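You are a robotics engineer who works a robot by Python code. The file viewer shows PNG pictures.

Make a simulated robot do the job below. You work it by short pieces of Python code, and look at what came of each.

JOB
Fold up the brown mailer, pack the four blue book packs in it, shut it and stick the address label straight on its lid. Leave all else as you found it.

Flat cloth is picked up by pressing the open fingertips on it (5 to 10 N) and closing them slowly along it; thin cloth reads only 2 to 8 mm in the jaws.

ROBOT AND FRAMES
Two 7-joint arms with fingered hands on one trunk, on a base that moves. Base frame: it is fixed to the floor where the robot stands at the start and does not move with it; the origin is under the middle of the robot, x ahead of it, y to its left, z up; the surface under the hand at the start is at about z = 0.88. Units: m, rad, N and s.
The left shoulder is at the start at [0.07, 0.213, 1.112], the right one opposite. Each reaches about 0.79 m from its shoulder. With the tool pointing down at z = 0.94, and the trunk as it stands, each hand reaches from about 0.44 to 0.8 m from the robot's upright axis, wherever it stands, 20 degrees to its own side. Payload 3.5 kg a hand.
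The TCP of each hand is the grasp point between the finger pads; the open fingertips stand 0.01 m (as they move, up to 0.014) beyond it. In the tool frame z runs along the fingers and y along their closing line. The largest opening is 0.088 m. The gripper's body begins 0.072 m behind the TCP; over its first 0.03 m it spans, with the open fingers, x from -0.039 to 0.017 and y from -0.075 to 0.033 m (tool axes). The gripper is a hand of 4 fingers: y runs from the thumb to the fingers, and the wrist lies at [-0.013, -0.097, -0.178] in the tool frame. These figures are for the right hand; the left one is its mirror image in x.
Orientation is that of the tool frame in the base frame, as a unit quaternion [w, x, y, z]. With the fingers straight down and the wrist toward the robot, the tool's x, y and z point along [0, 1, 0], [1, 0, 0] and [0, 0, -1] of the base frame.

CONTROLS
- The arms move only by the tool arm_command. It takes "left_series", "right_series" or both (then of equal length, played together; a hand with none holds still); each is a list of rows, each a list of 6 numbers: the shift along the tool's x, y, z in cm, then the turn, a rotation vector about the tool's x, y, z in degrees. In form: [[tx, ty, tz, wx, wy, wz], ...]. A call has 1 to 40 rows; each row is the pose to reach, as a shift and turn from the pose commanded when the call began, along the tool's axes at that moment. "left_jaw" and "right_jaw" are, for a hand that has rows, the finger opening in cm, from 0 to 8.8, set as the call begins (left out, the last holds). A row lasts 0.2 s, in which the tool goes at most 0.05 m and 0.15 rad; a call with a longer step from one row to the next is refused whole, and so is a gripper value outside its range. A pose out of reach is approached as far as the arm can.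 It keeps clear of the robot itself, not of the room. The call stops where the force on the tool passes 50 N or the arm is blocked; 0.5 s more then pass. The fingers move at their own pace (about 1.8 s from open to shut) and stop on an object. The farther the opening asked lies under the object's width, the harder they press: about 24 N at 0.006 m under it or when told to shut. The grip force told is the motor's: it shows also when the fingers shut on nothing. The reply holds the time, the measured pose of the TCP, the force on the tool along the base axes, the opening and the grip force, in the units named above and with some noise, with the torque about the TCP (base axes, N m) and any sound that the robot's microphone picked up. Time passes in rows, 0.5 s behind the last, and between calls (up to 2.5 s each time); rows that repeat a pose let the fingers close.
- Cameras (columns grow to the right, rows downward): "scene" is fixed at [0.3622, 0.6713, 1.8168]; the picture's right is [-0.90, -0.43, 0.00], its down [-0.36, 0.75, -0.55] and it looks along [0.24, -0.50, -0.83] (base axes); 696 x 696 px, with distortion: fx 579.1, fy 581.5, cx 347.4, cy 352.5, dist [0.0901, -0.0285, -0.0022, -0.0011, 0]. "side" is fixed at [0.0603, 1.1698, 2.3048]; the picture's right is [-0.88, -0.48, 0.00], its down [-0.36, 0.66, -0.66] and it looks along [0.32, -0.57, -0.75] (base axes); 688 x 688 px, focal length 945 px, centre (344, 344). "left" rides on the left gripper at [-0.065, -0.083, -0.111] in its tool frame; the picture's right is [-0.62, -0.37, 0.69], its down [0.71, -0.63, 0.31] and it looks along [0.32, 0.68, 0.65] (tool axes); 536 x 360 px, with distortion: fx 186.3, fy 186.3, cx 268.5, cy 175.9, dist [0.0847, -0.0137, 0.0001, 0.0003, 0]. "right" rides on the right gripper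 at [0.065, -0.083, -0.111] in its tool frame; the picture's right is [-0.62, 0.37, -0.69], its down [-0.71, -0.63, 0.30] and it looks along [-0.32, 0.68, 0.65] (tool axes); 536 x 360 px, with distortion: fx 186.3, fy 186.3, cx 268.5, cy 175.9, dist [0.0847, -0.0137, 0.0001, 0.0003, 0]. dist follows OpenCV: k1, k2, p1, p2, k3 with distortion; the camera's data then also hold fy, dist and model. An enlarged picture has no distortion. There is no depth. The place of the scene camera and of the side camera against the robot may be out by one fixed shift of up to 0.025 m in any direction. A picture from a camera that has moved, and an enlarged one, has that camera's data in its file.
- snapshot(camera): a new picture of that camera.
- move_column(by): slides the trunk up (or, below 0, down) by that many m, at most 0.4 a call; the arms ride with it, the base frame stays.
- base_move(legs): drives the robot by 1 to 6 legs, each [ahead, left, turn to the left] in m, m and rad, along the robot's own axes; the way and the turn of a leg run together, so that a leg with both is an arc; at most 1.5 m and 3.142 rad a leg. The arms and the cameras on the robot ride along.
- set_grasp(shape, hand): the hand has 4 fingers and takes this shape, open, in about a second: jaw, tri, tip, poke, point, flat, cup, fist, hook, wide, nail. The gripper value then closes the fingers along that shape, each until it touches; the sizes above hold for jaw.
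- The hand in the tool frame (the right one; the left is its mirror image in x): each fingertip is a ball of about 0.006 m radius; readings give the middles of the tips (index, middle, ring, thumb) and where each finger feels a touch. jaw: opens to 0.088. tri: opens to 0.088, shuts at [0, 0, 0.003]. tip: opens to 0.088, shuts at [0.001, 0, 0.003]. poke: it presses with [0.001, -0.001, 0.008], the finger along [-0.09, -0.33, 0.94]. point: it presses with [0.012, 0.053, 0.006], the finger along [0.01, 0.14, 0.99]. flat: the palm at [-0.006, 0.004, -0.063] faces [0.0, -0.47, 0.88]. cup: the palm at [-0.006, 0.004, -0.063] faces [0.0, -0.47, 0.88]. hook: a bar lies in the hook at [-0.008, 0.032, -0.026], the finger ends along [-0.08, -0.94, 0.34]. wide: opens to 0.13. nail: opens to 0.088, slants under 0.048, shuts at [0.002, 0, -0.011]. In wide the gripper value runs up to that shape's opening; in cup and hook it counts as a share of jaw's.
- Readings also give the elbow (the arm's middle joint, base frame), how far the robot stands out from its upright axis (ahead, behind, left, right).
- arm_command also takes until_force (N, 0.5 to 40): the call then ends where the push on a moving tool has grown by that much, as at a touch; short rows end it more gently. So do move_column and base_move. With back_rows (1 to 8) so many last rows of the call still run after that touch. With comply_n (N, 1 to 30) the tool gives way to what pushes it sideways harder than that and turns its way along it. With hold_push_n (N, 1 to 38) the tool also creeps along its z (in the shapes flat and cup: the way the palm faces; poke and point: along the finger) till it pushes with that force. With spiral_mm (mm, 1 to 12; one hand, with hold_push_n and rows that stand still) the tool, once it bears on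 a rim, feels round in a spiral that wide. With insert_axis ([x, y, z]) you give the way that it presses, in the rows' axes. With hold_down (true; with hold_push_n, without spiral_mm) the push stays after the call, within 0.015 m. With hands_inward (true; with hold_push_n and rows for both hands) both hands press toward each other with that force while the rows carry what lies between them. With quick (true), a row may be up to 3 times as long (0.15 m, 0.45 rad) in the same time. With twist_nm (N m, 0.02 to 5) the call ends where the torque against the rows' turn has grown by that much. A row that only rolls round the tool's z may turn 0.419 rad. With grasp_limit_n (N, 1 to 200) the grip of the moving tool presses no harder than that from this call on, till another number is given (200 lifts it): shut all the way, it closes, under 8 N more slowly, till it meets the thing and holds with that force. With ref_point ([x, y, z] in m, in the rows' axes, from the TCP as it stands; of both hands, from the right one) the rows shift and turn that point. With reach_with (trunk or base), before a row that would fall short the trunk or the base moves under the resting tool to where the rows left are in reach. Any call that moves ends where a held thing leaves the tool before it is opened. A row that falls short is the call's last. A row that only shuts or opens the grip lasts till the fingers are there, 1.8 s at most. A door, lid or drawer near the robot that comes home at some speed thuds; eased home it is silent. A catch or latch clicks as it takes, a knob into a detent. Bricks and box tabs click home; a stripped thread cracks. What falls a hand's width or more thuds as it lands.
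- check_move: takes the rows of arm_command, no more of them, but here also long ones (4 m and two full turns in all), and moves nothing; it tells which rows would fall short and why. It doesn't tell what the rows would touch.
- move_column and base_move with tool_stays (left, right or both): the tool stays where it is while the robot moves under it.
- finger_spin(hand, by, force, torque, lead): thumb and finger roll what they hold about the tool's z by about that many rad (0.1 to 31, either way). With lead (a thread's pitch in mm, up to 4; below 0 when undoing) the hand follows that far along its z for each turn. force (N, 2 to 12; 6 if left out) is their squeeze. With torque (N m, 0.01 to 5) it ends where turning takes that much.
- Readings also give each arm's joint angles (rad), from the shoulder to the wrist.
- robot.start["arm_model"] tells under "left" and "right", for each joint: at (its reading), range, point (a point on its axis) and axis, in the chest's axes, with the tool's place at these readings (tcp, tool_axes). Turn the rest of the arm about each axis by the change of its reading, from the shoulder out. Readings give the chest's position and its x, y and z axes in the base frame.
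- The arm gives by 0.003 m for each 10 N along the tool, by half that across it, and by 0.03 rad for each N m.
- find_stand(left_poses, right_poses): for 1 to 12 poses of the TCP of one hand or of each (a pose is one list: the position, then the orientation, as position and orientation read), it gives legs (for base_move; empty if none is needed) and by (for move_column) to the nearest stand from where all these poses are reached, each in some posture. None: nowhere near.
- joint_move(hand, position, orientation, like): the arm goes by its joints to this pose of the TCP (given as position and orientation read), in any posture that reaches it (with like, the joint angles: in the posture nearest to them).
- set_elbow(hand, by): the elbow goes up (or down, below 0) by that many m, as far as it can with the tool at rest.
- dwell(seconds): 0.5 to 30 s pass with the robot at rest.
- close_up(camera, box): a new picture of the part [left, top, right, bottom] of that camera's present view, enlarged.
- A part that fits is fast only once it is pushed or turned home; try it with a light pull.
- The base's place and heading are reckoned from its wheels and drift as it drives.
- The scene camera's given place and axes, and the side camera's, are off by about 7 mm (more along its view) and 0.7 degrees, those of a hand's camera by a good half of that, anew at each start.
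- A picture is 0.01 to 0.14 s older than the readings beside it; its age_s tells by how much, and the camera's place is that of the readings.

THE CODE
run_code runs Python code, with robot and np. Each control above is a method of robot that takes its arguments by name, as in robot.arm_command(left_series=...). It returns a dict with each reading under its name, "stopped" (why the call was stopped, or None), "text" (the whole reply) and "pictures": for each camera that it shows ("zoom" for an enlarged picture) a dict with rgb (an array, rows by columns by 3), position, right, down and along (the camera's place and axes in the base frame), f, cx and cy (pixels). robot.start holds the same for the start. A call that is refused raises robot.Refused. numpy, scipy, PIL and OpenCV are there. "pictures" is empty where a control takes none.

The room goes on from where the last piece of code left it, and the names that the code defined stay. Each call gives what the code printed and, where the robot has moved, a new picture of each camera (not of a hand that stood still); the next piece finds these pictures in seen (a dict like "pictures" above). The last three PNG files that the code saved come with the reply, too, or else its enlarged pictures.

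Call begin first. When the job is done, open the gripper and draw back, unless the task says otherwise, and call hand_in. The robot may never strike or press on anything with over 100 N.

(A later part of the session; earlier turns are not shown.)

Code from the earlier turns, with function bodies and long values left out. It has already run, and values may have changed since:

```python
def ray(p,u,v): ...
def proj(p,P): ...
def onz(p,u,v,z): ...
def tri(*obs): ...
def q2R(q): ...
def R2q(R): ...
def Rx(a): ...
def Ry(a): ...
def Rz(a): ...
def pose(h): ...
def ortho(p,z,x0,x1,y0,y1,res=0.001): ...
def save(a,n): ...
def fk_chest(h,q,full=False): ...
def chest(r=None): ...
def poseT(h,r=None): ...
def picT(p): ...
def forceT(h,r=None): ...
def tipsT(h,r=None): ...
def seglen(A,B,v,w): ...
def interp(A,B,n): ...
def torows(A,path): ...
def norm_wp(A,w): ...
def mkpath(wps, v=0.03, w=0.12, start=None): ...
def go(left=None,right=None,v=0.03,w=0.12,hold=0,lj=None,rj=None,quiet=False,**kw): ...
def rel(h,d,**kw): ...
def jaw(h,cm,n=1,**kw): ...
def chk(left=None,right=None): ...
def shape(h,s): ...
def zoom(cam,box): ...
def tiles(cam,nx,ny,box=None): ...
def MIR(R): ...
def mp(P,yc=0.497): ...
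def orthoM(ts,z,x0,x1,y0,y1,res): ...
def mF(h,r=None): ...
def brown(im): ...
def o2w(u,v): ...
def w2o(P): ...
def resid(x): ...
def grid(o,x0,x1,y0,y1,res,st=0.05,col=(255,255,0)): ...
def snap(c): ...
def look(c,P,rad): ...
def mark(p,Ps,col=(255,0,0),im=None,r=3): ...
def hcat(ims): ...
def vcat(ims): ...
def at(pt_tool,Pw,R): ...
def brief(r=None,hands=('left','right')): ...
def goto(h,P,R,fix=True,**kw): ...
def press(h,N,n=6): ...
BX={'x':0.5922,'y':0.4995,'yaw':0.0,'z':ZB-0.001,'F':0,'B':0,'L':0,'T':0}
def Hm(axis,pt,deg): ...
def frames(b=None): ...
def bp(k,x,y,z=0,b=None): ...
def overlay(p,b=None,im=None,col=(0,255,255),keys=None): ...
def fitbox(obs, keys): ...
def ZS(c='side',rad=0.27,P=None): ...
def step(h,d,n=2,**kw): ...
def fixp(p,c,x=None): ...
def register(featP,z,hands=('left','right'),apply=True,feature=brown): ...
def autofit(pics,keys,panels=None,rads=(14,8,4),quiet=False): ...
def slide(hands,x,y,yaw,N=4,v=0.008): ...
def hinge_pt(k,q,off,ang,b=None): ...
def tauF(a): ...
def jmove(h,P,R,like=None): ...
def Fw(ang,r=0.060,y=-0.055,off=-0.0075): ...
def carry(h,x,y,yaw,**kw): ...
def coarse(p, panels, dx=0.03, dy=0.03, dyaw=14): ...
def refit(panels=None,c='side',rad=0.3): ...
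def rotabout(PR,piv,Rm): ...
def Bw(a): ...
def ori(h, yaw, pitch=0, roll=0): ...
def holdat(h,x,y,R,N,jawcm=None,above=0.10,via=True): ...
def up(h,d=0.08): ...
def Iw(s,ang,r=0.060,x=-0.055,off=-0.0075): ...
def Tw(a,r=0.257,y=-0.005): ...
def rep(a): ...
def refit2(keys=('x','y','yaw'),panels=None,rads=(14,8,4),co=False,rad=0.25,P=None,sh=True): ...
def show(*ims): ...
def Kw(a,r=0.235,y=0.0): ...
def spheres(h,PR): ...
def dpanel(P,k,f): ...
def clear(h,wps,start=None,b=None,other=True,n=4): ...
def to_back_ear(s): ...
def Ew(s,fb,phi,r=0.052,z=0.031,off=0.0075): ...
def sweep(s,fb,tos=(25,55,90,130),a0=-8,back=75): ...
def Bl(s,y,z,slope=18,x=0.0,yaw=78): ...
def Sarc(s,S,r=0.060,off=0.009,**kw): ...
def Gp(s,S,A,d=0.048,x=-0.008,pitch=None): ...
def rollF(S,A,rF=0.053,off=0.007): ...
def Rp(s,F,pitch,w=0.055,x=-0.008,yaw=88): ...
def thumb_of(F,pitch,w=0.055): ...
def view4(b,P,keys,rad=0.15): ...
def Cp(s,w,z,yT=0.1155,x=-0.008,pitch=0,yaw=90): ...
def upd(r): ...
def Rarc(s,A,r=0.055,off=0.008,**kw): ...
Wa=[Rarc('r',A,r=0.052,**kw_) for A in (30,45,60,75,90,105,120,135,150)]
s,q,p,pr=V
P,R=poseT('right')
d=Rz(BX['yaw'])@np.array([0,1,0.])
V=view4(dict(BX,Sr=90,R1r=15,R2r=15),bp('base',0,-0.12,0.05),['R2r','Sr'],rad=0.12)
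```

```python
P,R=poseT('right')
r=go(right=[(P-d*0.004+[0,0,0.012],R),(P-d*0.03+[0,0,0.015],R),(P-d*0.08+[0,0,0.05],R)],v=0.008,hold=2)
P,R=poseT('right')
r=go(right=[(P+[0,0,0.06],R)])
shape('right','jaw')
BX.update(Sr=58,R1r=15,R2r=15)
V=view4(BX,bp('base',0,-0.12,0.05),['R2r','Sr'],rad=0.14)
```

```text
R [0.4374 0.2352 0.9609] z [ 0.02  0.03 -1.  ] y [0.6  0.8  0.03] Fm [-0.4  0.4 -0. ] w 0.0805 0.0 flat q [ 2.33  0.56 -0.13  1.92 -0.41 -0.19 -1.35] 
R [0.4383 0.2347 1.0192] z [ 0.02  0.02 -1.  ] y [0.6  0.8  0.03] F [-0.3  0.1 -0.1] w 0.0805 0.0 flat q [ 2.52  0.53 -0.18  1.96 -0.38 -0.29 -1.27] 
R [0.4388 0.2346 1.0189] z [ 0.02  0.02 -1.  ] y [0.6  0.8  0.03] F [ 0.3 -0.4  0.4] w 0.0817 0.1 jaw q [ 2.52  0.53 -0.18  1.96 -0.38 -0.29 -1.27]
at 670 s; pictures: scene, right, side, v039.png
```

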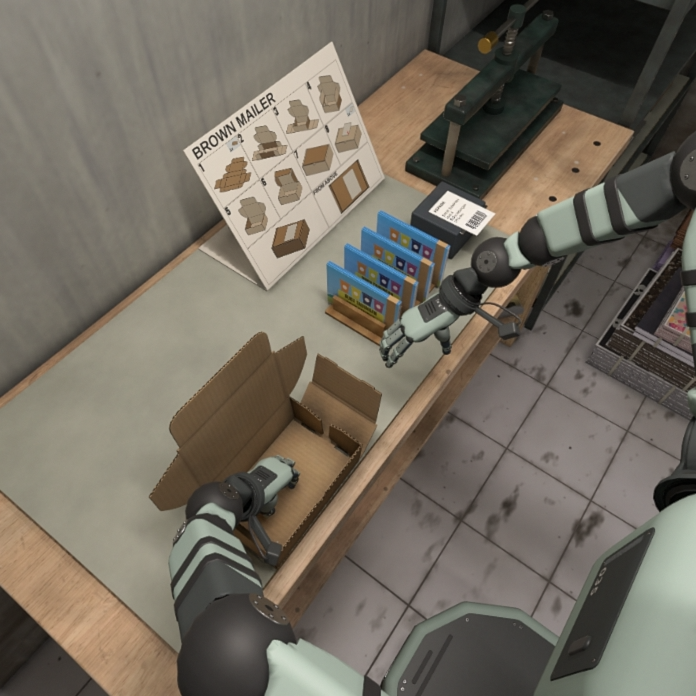

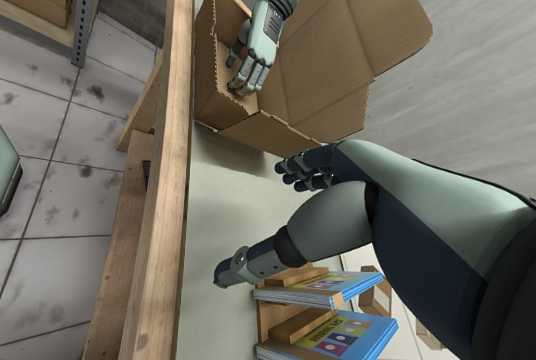

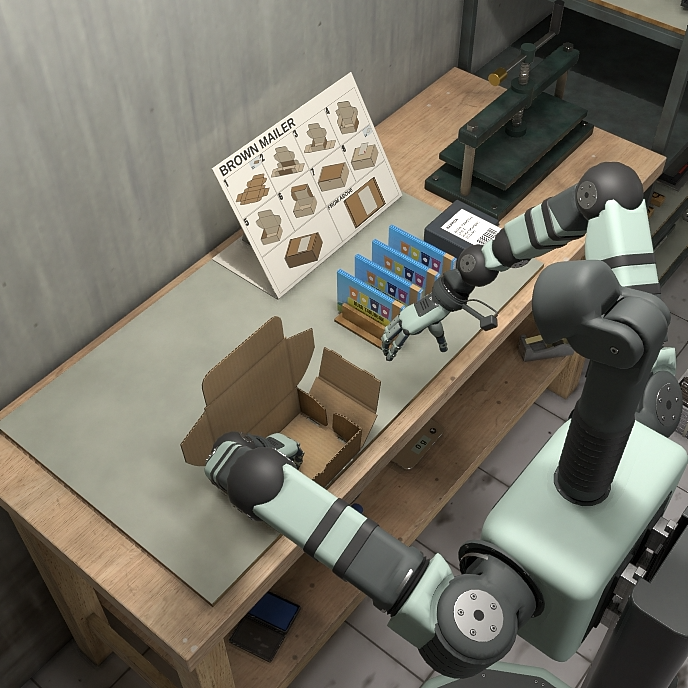

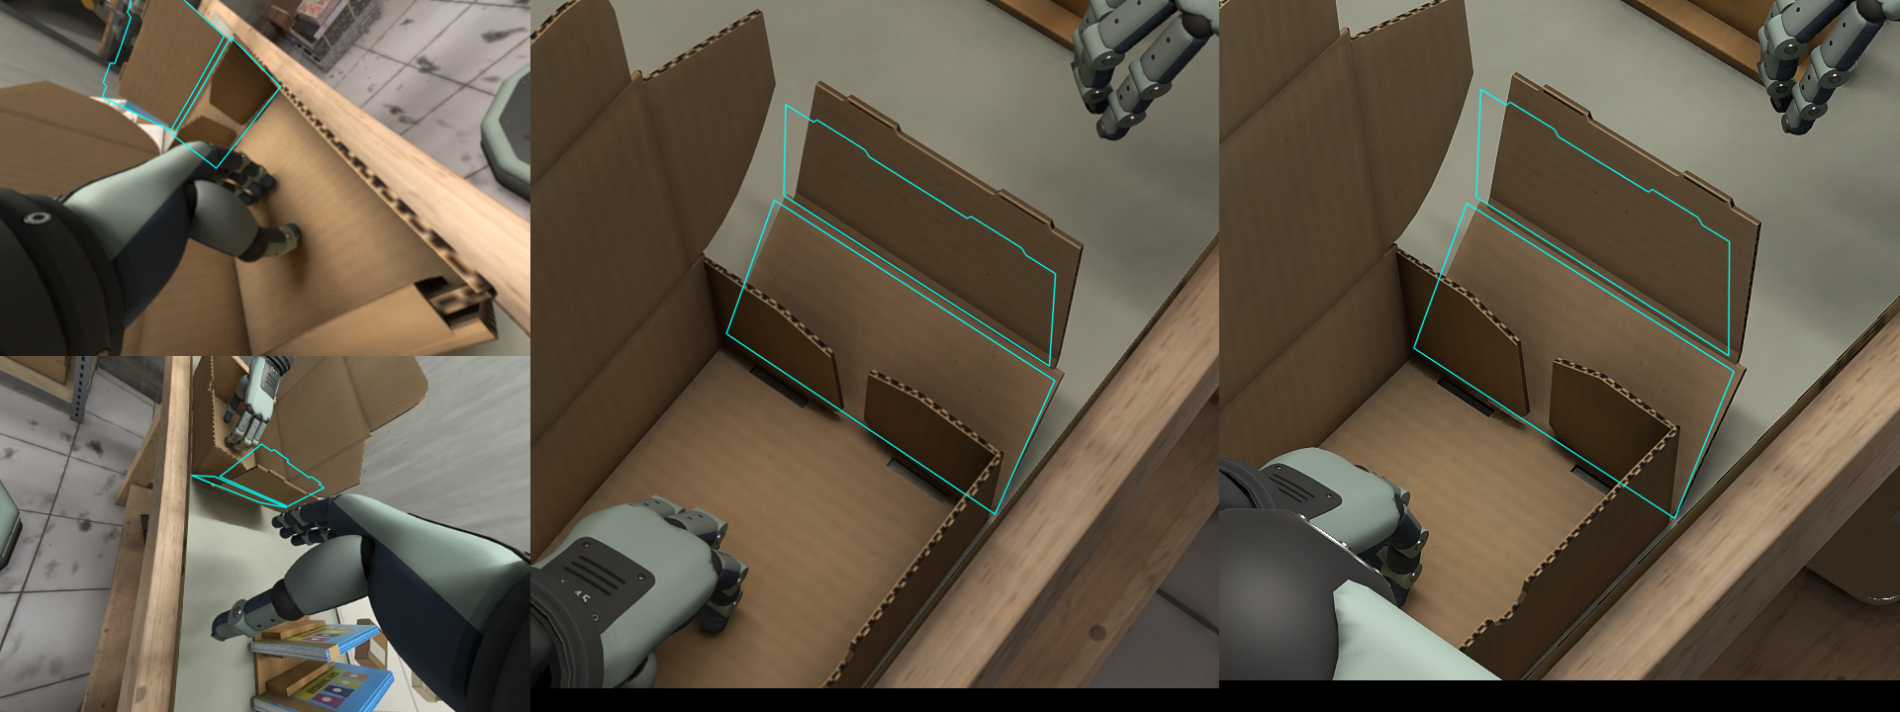

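```python
BX.update(Sr=54,R1r=10,R2r=11)
Fs=[((0.19,0.125),28),((0.172,0.112),28),((0.132,0.119),28),((0.096,0.118),28),((0.082,0.105),28),((0.074,0.090),27),((0.063,0.079),18),((0.050,0.073),10)]
W=[Rp('r',np.array(F),pt,yaw=90) for F,pt in Fs]
pre=(W[0][0]+[0,0,0.04],W[0][1])
clear('right',[pre]+W,n=6); r=chk(right=[pre]+W)
go(right=[pre,W[0]],rj=5.5,hold=2)
for w_ in W[1:5]:
    r=go(right=[w_],v=0.01,hold=2)
    if r['stopped'] or np.linalg.norm(mF('right'))>10: break
V=view4(dict(BX,Sr=80,R1r=35,R2r=35),bp('base',0,-0.10,0.06),['R2r','Sr'],rad=0.14)
```

```text
clear [(('palm2', 'P_R2r'), -6, 0.85), (('flange', 'P_R2r'), 11, 0.91), (('palm', 'P_R2r'), 16, 0.85), (('cam', 'P_R2r'), 23, 0.97), (('flange', 'book0'), 33, 0.47), (('stalk', 'P_R2r'), 34, 0.94)]
every row is in reach
right fingertips at the last pose, as now bent (base frame): [[0.567, 0.368, 0.973], [0.581, 0.367, 0.972], [0.595, 0.365, 0.975], [0.553, 0.271, 0.956]]
R [0.4994 0.2791 1.0076] z [-0.    0.47 -0.88] y [-0.01  0.88  0.47] Fm [ 0.2 -0.1 -0.4] w 0.0543 0.1 jaw q [ 1.74  0.73  0.51  1.1  -0.86 -1.1  -1.32] 
R [0.4957 0.2973 0.992 ] z [-0.01  0.47 -0.88] y [-0.02  0.88  0.47] Fm [ 0.2  0.2 -0.4] w 0.0543 0.1 jaw q [ 1.72  0.69  0.49  1.12 -0.86 -1.04 -1.34] 
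R [0.4977 0.3375 1.001 ] z [-0.01  0.47 -0.89] y [-0.02  0.88  0.47] Fm [ 0.  -0.2 -0.3] w 0.054 0.0 jaw q [ 1.8   0.61  0.43  1.21 -0.83 -0.93 -1.34] 
R [0.4955 0.374  0.9994] z [-0.01  0.47 -0.88] y [-0.01  0.88  0.47] Fm [-0.2 -0.6  0. ] w 0.054 0.0 jaw q [ 1.82  0.55  0.42  1.27 -0.8  -0.83 -1.35] {'touch': [[0.0081, 0.0351, 0.0097], None, None, None]}
R [0.4998 0.3879 0.9854] z [-0.    0.48 -0.88] y [-0.01  0.88  0.48] Fm [-0.4 -0.6  0.8] w 0.0545 0.0 jaw q [ 1.77  0.52  0.44  1.24 -0.8  -0.8  -1.36] {'touch': [[0.0082, 0.037, 0.0094], None, None, None]}
at 677 s; pictures: scene, right, side, v040.png
```

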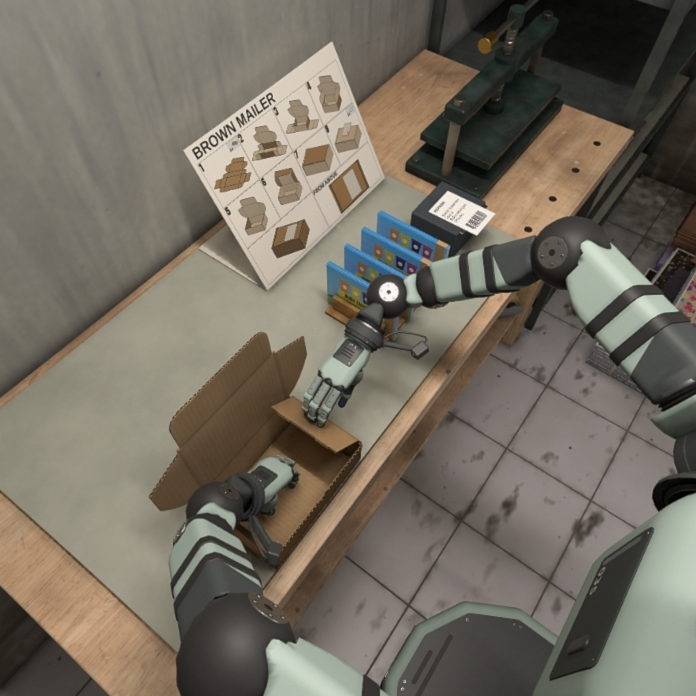

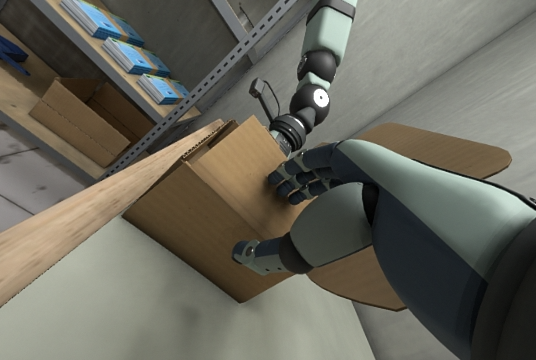

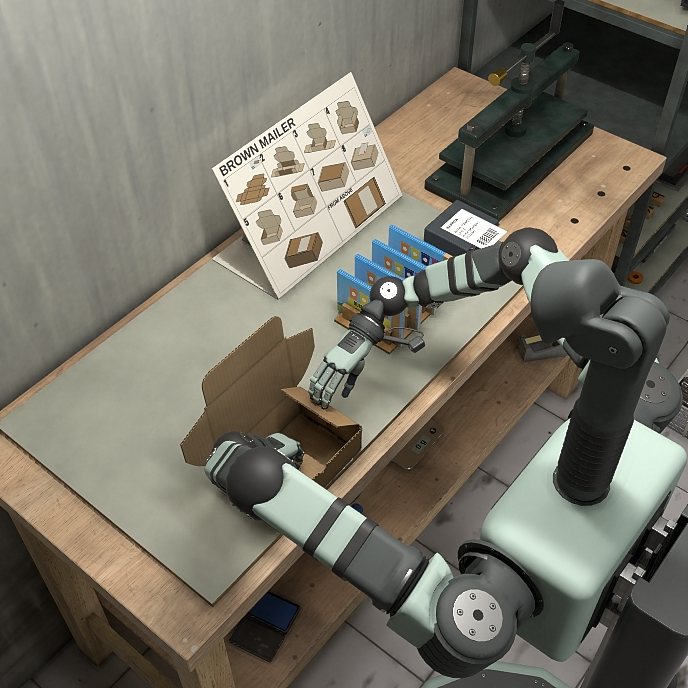

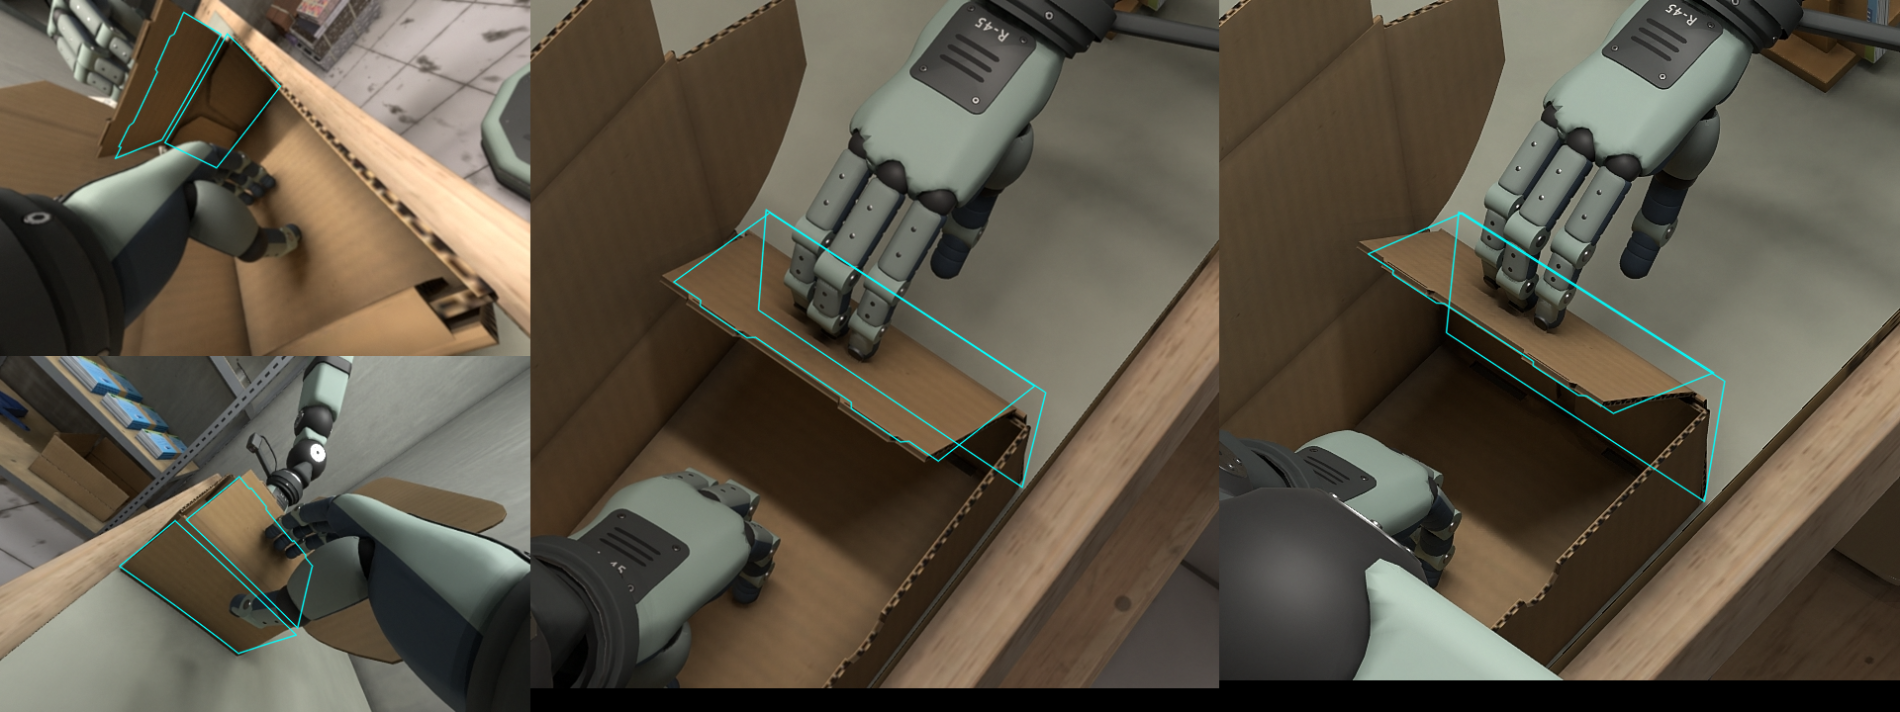

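```python
for F,pt in (((0.068,0.097),26),((0.057,0.084),19),((0.050,0.073),10),(tuple(rollF(90,205)),0)):
    r=go(right=[Rp('r',np.array(F),pt,yaw=90)],v=0.006,w=0.08,hold=2)
    if r['stopped'] or np.linalg.norm(mF('right'))>12: break
print(tipsT('right')-bp('base',0,0))
V=view4(dict(BX,Sr=90,R1r=57,R2r=58),bp('base',0,-0.08,0.06),['R2r','Sr'],rad=0.14)
```

```text
R [0.4959 0.4007 0.9792] z [-0.01  0.44 -0.9 ] y [-0.01  0.9   0.44] Fm [ 0.4 -2.   1.8] w 0.0544 0.1 jaw q [ 1.8   0.47  0.4   1.28 -0.77 -0.74 -1.37] {'touch': [None, [-0.0081, 0.0334, 0.0097], None, None]}
R [0.4968 0.4106 0.9705] z [-0.01  0.33 -0.95] y [-0.01  0.95  0.33] Fm [ 0.1 -0.8  1.5] w 0.0552 0.0 jaw q [ 1.87  0.38  0.33  1.32 -0.68 -0.68 -1.38] {'touch': [None, [-0.0075, 0.0342, 0.0107], None, None]}
R [0.4968 0.4183 0.9634] z [ 0.    0.18 -0.98] y [-0.01  0.98  0.18] Fm [-0.2 -0.3  1.3] w 0.0547 0.0 jaw q [ 1.94  0.27  0.27  1.37 -0.58 -0.62 -1.37] {'touch': [None, [-0.0077, 0.0348, 0.0096], None, None]}
R [0.497  0.4158 0.9559] z [-0. -0. -1.] y [-0.01  1.   -0.  ] Fm [0.5 0.3 1.3] w 0.0544 0.0 jaw q [ 2.    0.15  0.22  1.39 -0.47 -0.6  -1.34] {'touch': [None, [-0.0093, 0.0342, 0.0098], None, None]}
[[-0.0113 -0.0516  0.0584]
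 [ 0.0024 -0.0508  0.0592]
 [ 0.016  -0.0506  0.0619]
 [-0.0057 -0.1188  0.0591]]
at 682 s; pictures: scene, right, side, v041.png
```

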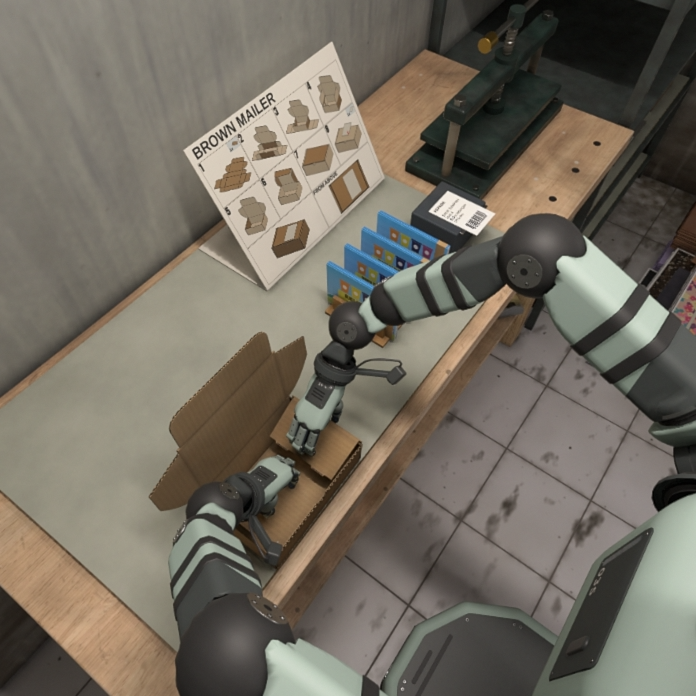

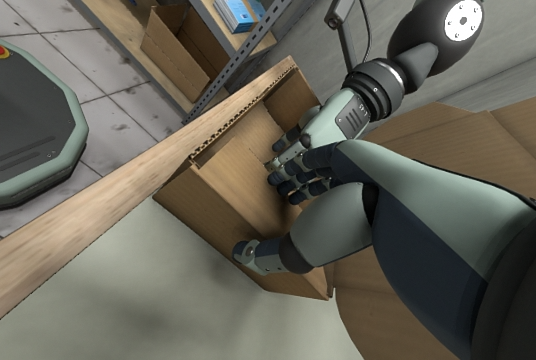

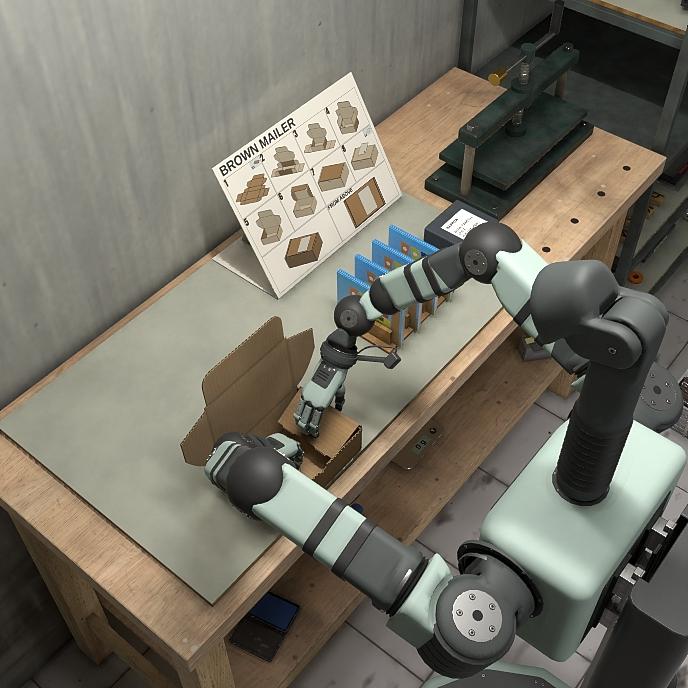

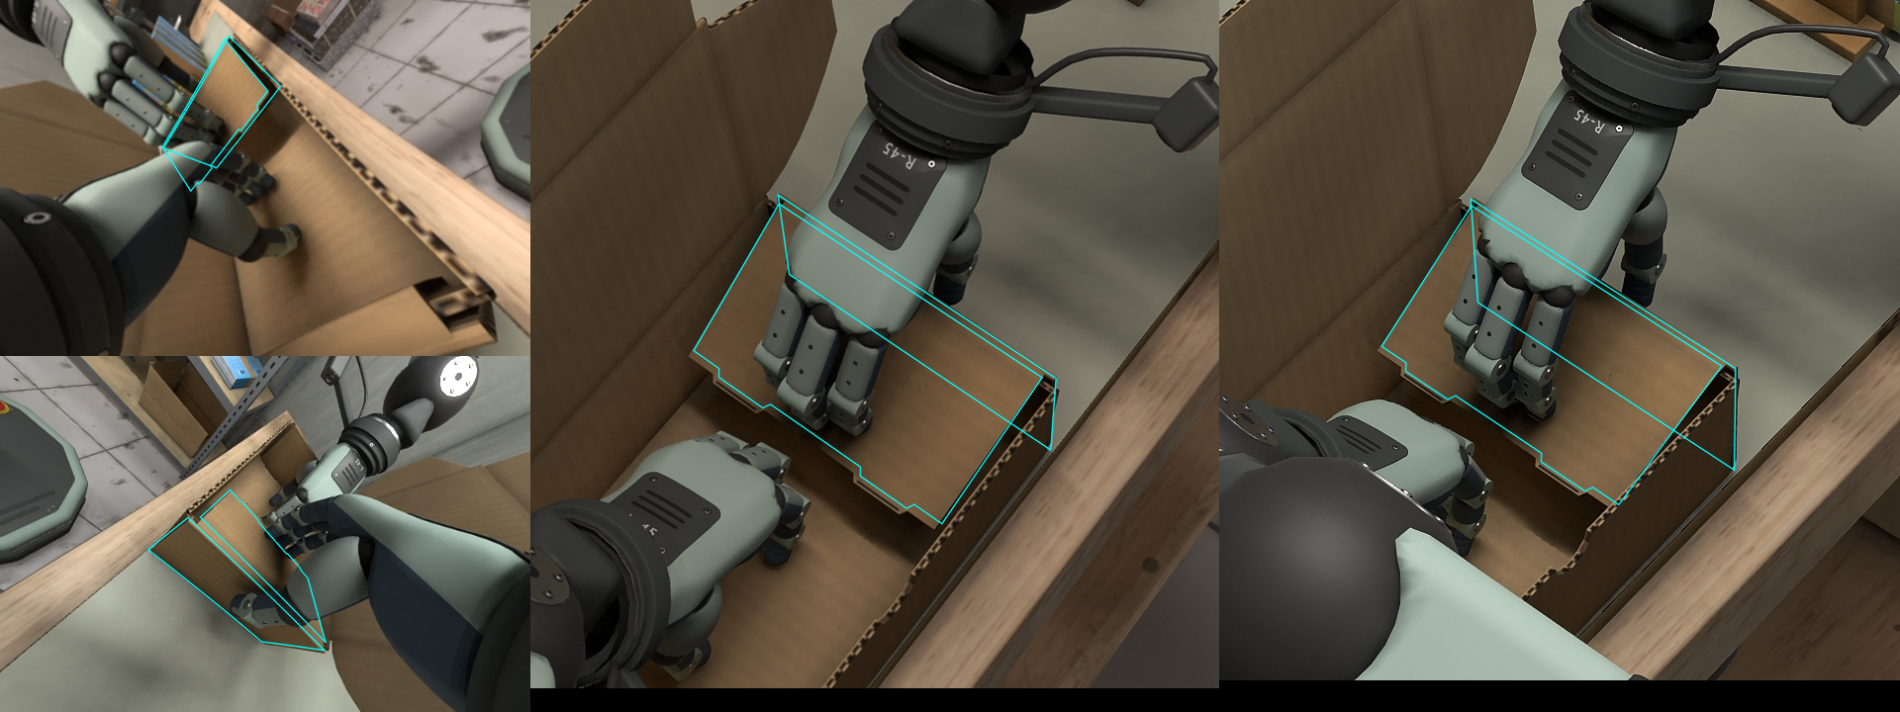

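```python
for w_,z in ((0.055,0.050),(0.046,0.043),(0.037,0.037),(0.028,0.033),(0.02,0.031)):
    r=go(right=[Cp('r',w_,z,yT=0.116,x=-0.010)],v=0.004,w=0.08,hold=2,rj=w_*100)
    if r['stopped'] or np.linalg.norm(mF('right'))>15: break
else:
    r=go(right=[Cp('r',0.013,0.031,yT=0.1165,x=-0.010)],v=0.004,hold=3,rj=1.3)
    r=go(right=[Cp('r',0.009,0.031,yT=0.1155,x=-0.010)],v=0.004,hold=3,rj=0.7); print(r['text'][-600:])
    r=jaw('right',0,n=3)
print(tipsT('right')-bp('base',0,0))
r=jaw('right',2.2,n=3)
pl=look('left',bp('base',-0.01,-0.10,0.02),0.07); q=look('scene',bp('base',0,-0.10,0.03),0.08); s=look('side',bp('base',0,-0.10,0.03),0.08)
show(pl['rgb'],q['rgb'],s['rgb'])
```

```text
R [0.4937 0.419  0.9467] z [ 0.   -0.01 -1.  ] y [-0.02  1.   -0.01] Fm [0.1 0.3 1.2] w 0.0536 0.0 jaw q [ 1.99  0.15  0.24  1.4  -0.44 -0.59 -1.37] {'touch': [None, [-0.0097, 0.0332, 0.0096], None, None]}
R [0.495  0.4139 0.9397] z [ 0.  0. -1.] y [-0.01  1.    0.  ] Fm [-0.4  0.4  0.9] w 0.0383 2.1 jaw q [ 1.96  0.16  0.24  1.38 -0.45 -0.59 -1.38] {'touch': [[0.0054, 0.0214, 0.0072], [-0.0104, 0.0243, 0.0088], None, [0.0016, -0.0199, 0.002]]}
R [0.4952 0.41   0.933 ] z [ 0.  0. -1.] y [-0.01  1.    0.  ] Fm [0.1 1.3 1.4] w 0.0348 1.0 jaw q [ 1.95  0.17  0.23  1.38 -0.45 -0.59 -1.39] {'touch': [[0.005, 0.0197, 0.006], [-0.0097, 0.0202, 0.0062], [-0.0233, 0.0181, 0.0027], [-0.0006, -0.0157, 0.0022]]}
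R [0.495  0.4023 0.9305] z [-0.  0. -1.] y [-0.01  1.    0.  ] Fm [1.  0.1 0.5] w 0.0233 1.9 jaw q [ 1.95  0.18  0.22  1.38 -0.46 -0.58 -1.4 ] {'touch': [[0.0046, 0.0128, 0.005], [-0.0088, 0.0123, 0.0047], None, [-0.0006, -0.0107, 0.0016]]}
R [0.4934 0.4029 0.9288] z [-0.   -0.01 -1.  ] y [-0.01  1.   -0.01] Fm [0.2 0.  3.6] w 0.0205 6.2 jaw q [ 1.95  0.18  0.22  1.38 -0.45 -0.59 -1.4 ] {'touch': [[0.005, 0.0122, 0.0047], [-0.0085, 0.0115, 0.0041], [-0.0229, 0.0106, 0.0013], [-0.0001, -0.0094, 0.0008]]}
R [0.4935 0.4011 0.9305] z [-0.    0.01 -1.  ] y [-0.02  1.    0.01] Fm [-1.7  6.5  3.9] w 0.0179 21.1 jaw q [ 1.94  0.19  0.22  1.36 -0.47 -0.6  -1.41] {'touch': [[0.0065, 0.013, 0.004], [-0.0102, 0.0139, 0.0049], [-0.0229, 0.0128, 0.0007], [0.0006, -0.008, 0.0009]]}
R [0.4946 0.4012 0.93  ] z [ 0.    0.01 -1.  ] y [-0.03  1.    0.01] Fm [-4.1 13.   7.6] w 0.0176 23.2 jaw q [ 1.93  0.19  0.21  1.36 -0.48 -0.61 -1.41] {'touch': [[0.0048, 0.0144, 0.0047], [-0.0098, 0.0147, 0.0063], [-0.023, 0.0124, 0.0008], [-0.0004, -0.0075, 0.0007]]}
3, 0.0158, 0.0006], [0.0, -0.0112, 0.0011]]
right_touch: [[0.0048, 0.0144, 0.0047], [-0.0098, 0.0147, 0.0063], [-0.023, 0.0124, 0.0008], [-0.0004, -0.0075, 0.0007]]
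right_joint angles: [1.934, 0.192, 0.213, 1.356, -0.476, -0.607, -1.41]
right_elbow: [0.3559, 0.1668, 1.312]
right joints allow a turn about the tool's z of: [2.967, -2.793]
trunk travel left (down, up): [-0.799, 0.041]
robot x, y, heading: [0.0531, 0.4895, -0.173]
stands out: [0.587, 0.265, 0.305, 0.321]
chest position: [0.056, 0.488, 1.2353]
chest axes: [[0.9846, -0.1751, 0.0001], [0.1751, 0.9846, -0.0015], [0.0002, 0.0015, 1.0]]
R [0.4946 0.4012 0.93  ] z [ 0.    0.01 -1.  ] y [-0.03  1.    0.01] Fm [-4.7 12.8  7.8] w 0.0176 23.9 jaw q [ 1.93  0.19  0.21  1.36 -0.48 -0.61 -1.41] {'touch': [[0.0048, 0.0142, 0.0041], [-0.0091, 0.0143, 0.0065], [-0.0225, 0.0124, 0.0009], [-0.0002, -0.0069, 0.0005]]}
[[-0.014  -0.0833  0.033 ]
 [ 0.0001 -0.0826  0.0333]
 [ 0.0141 -0.0832  0.0356]
 [-0.0085 -0.1108  0.0348]]
R [0.4943 0.4016 0.9303] z [-0.    0.02 -1.  ] y [-0.03  1.    0.02] Fm [0.7 0.3 0.3] w 0.0214 0.0 jaw q [ 1.94  0.2   0.22  1.36 -0.48 -0.61 -1.41]
at 695 s; pictures: scene, right, side, v042.png
```

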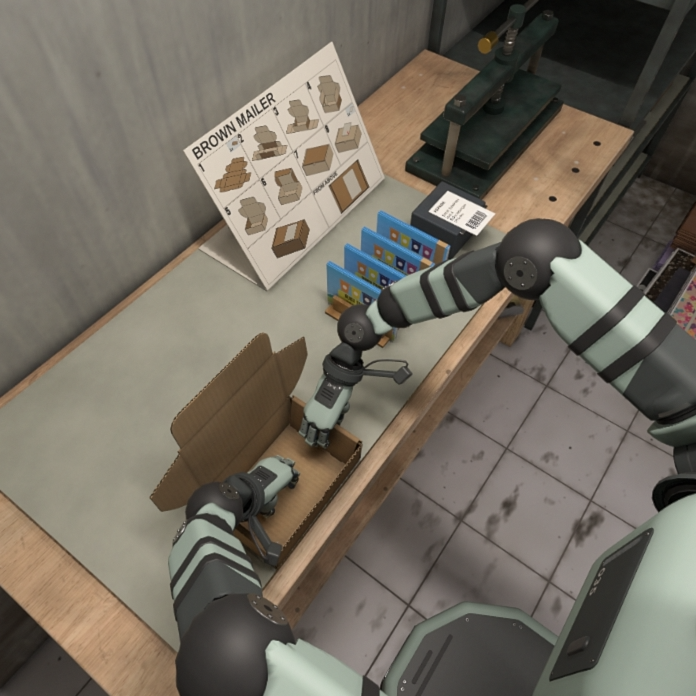

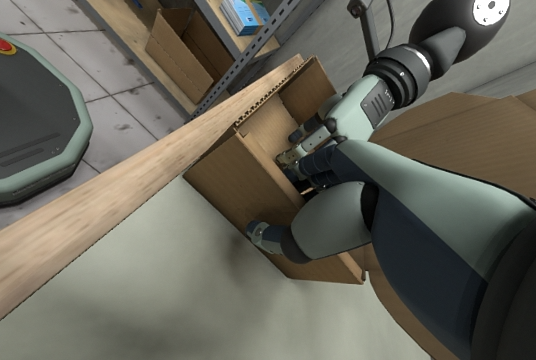

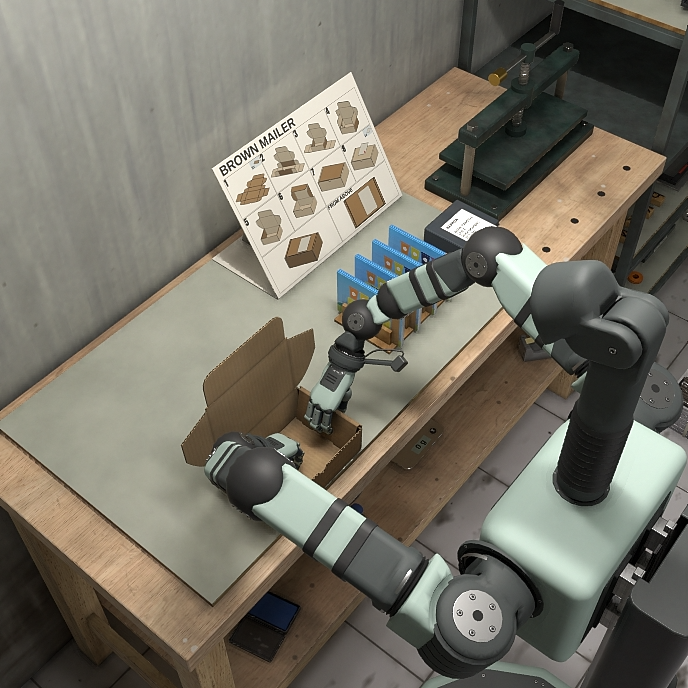

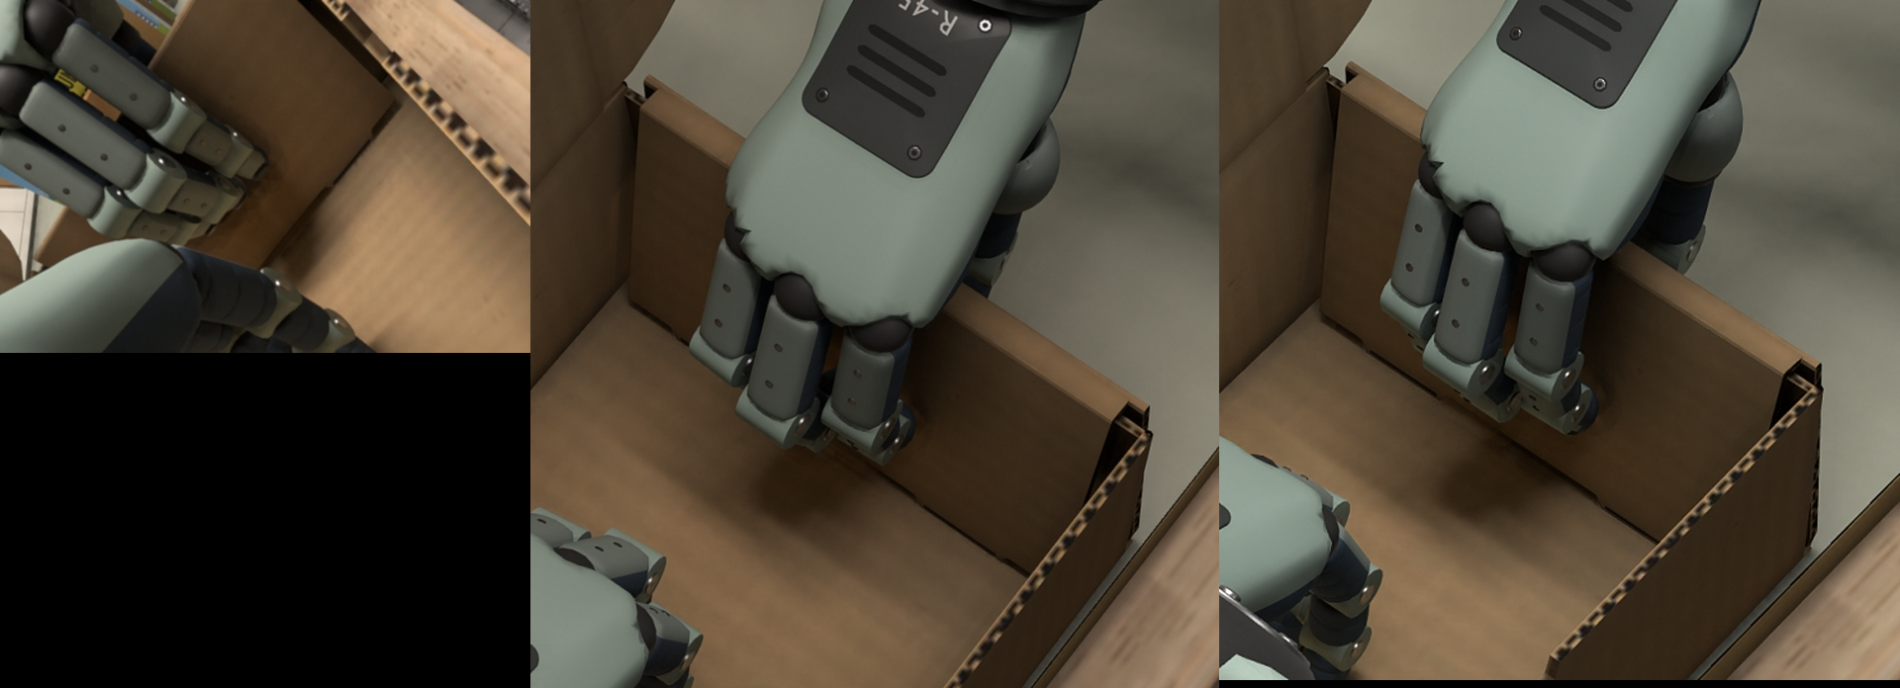

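```python
q0=look('scene',bp('base',-0.065,-0.10,0.06),0.025)
r=jaw('right',1.0,n=2)
P,R=poseT('right'); R=ori('right',90,0)
for i in range(3):
    r=step('right',[0,-0.0005,0.002]) if False else go(right=[(poseT('right')[0]+[0,0,0.002],poseT('right')[1])],v=0.002,hold=3)
    if r['right_grip_width']<0.012 or mF('right')[2]<-5: break
print(tipsT('right')-bp('base',0,0))
q=look('scene',bp('base',0,-0.10,0.03),0.08); q1=look('scene',bp('base',-0.065,-0.10,0.06),0.025)
show(q0['rgb'],q1['rgb'],q['rgb'])
```

```text
R [0.4944 0.4015 0.9301] z [-0.    0.02 -1.  ] y [-0.03  1.    0.02] Fm [0.2 1.3 0.3] w 0.0112 13.6 jaw q [ 1.93  0.2   0.22  1.36 -0.48 -0.61 -1.41] {'touch': [[0.0048, 0.0068, 0.0031], [-0.0088, 0.007, 0.0028], [-0.0223, 0.0062, -0.0001], [-0.0001, -0.0067, 0.0028]]}
R [0.4951 0.3983 0.9304] z [ 0. -0. -1.] y [-0.02  1.   -0.  ] Fm [-2.   9.4  3.8] w 0.0124 13.0 jaw q [ 1.95  0.18  0.21  1.37 -0.47 -0.6  -1.41] {'touch': [[0.0051, 0.0093, 0.0037], [-0.0098, 0.0094, 0.0042], [-0.0236, 0.0088, 0.0013], [-0.0003, -0.0045, 0.0011]]}
R [0.4955 0.3982 0.9305] z [ 0. -0. -1.] y [-0.02  1.   -0.  ] Fm [-2.4 10.1  1.5] w 0.013 12.9 jaw q [ 1.95  0.18  0.21  1.37 -0.47 -0.6  -1.4 ] {'touch': [[0.0061, 0.0088, 0.0037], [-0.0087, 0.009, 0.0041], [-0.023, 0.0087, 0.0014], [0.0006, -0.0046, 0.0013]]}
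R [0.4954 0.398  0.9309] z [-0. -0. -1.] y [-0.02  1.   -0.  ] Fm [-2.  10.7 -0.1] w 0.0126 10.0 jaw q [ 1.95  0.18  0.21  1.37 -0.47 -0.6  -1.4 ] {'touch': [[0.0049, 0.0086, 0.0041], [-0.0085, 0.0087, 0.0043], [-0.023, 0.0098, 0.0012], [-0.0006, -0.0054, 0.0012]]}
[[-0.0134 -0.0901  0.0337]
 [ 0.0006 -0.089   0.0339]
 [ 0.0144 -0.0905  0.0365]
 [-0.008  -0.1133  0.0359]]
at 700 s; pictures: scene, right, side, v043.png
```

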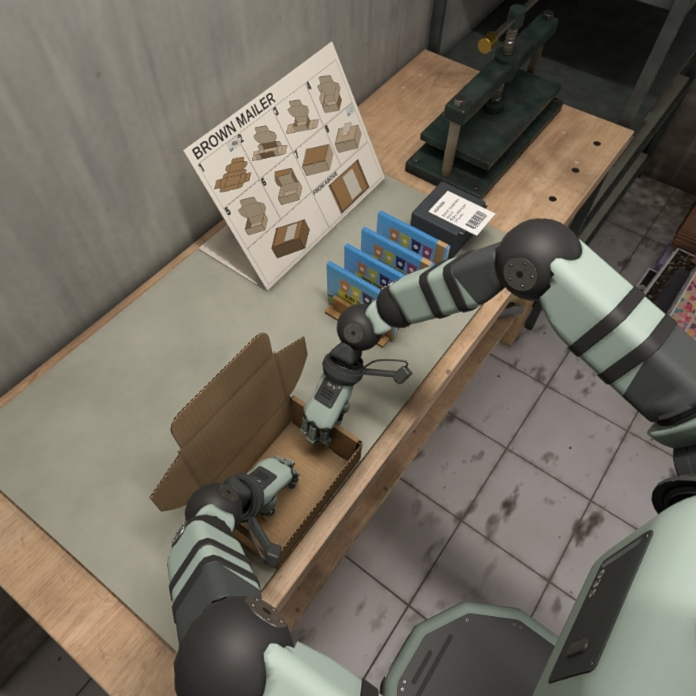

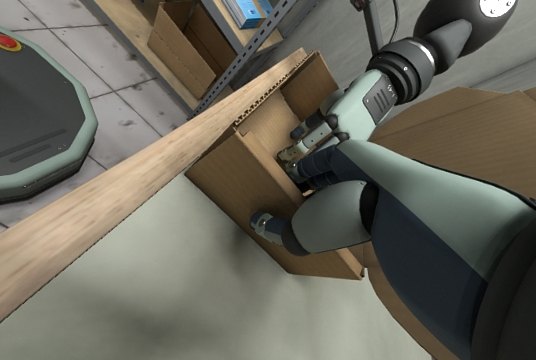

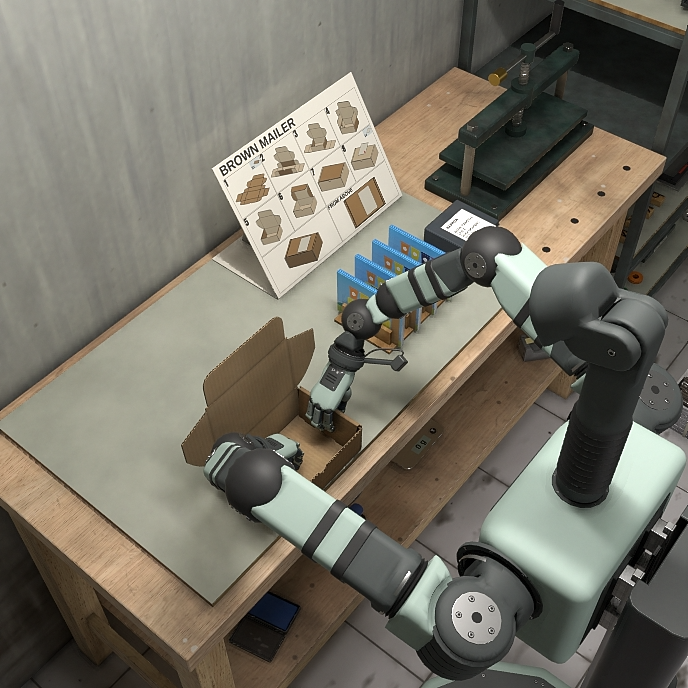

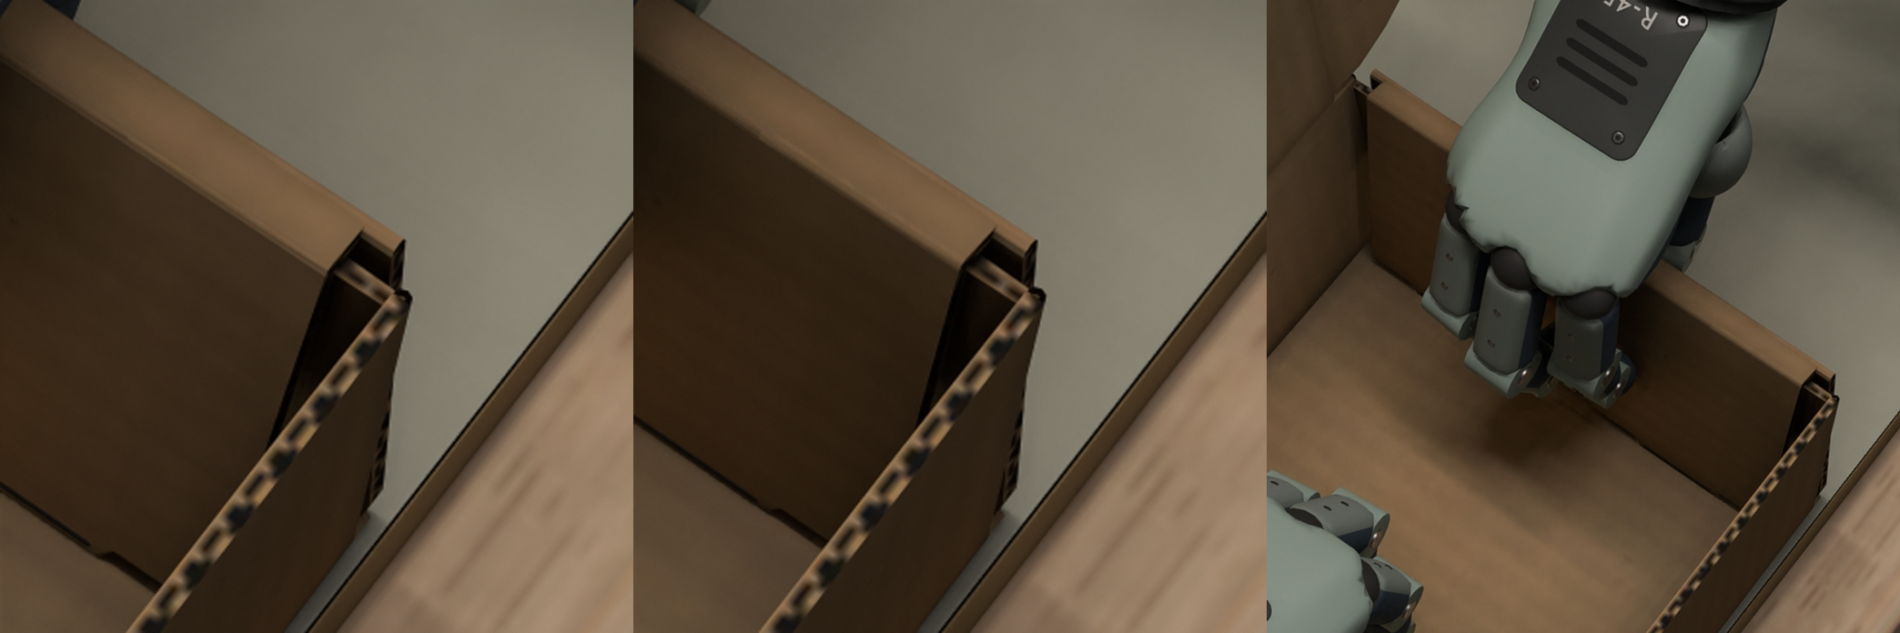

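```python
r=jaw('right',2.2,n=2)
r=goto('right',*Cp('r',0.010,0.026,yT=0.1145,x=-0.010),v=0.003)
r=jaw('right',0,n=4)
print(tipsT('right')-bp('base',0,0))
q=look('scene',bp('base',0,-0.10,0.03),0.08); q1=look('side',bp('base',0.03,-0.10,0.01),0.035); pl=look('left',bp('base',-0.03,-0.10,0.01),0.04)
show(pl['rgb'],q1['rgb'],q['rgb'])
```

```text
R [0.4939 0.3977 0.932 ] z [-0.  0. -1.] y [-0.02  1.    0.  ] Fm [-0.5  1.  -0.1] w 0.0189 0.0 jaw q [ 1.95  0.18  0.21  1.37 -0.47 -0.6  -1.4 ] 
R [0.4971 0.3953 0.9238] z [-0.  0. -1.] y [-0.01  1.    0.  ] F [1.8 5.  2.1] w 0.0205 0.1 jaw q [ 1.92  0.19  0.21  1.35 -0.47 -0.6  -1.41] {'touch': [[0.0047, 0.0133, 0.0042], [-0.0088, 0.0136, 0.0026], [-0.0224, 0.012, 0.0011], None]}
R [0.4964 0.3912 0.9201] z [-0. -0. -1.] y [-0.01  1.   -0.  ] Fm [0.9 1.7 1.4] w 0.0107 24.3 jaw q [ 1.92  0.19  0.2   1.35 -0.47 -0.6  -1.41] {'touch': [[0.0054, 0.0103, 0.0028], [-0.0094, 0.0107, 0.0022], [-0.0218, 0.0108, -0.0011], [-0.0006, 0.0021, 0.0006]]}
[[-0.0123 -0.0953  0.0228]
 [ 0.0024 -0.0951  0.0237]
 [ 0.0159 -0.0935  0.0268]
 [-0.0066 -0.1117  0.0248]]
at 706 s; pictures: scene, right, side, v044.png
```

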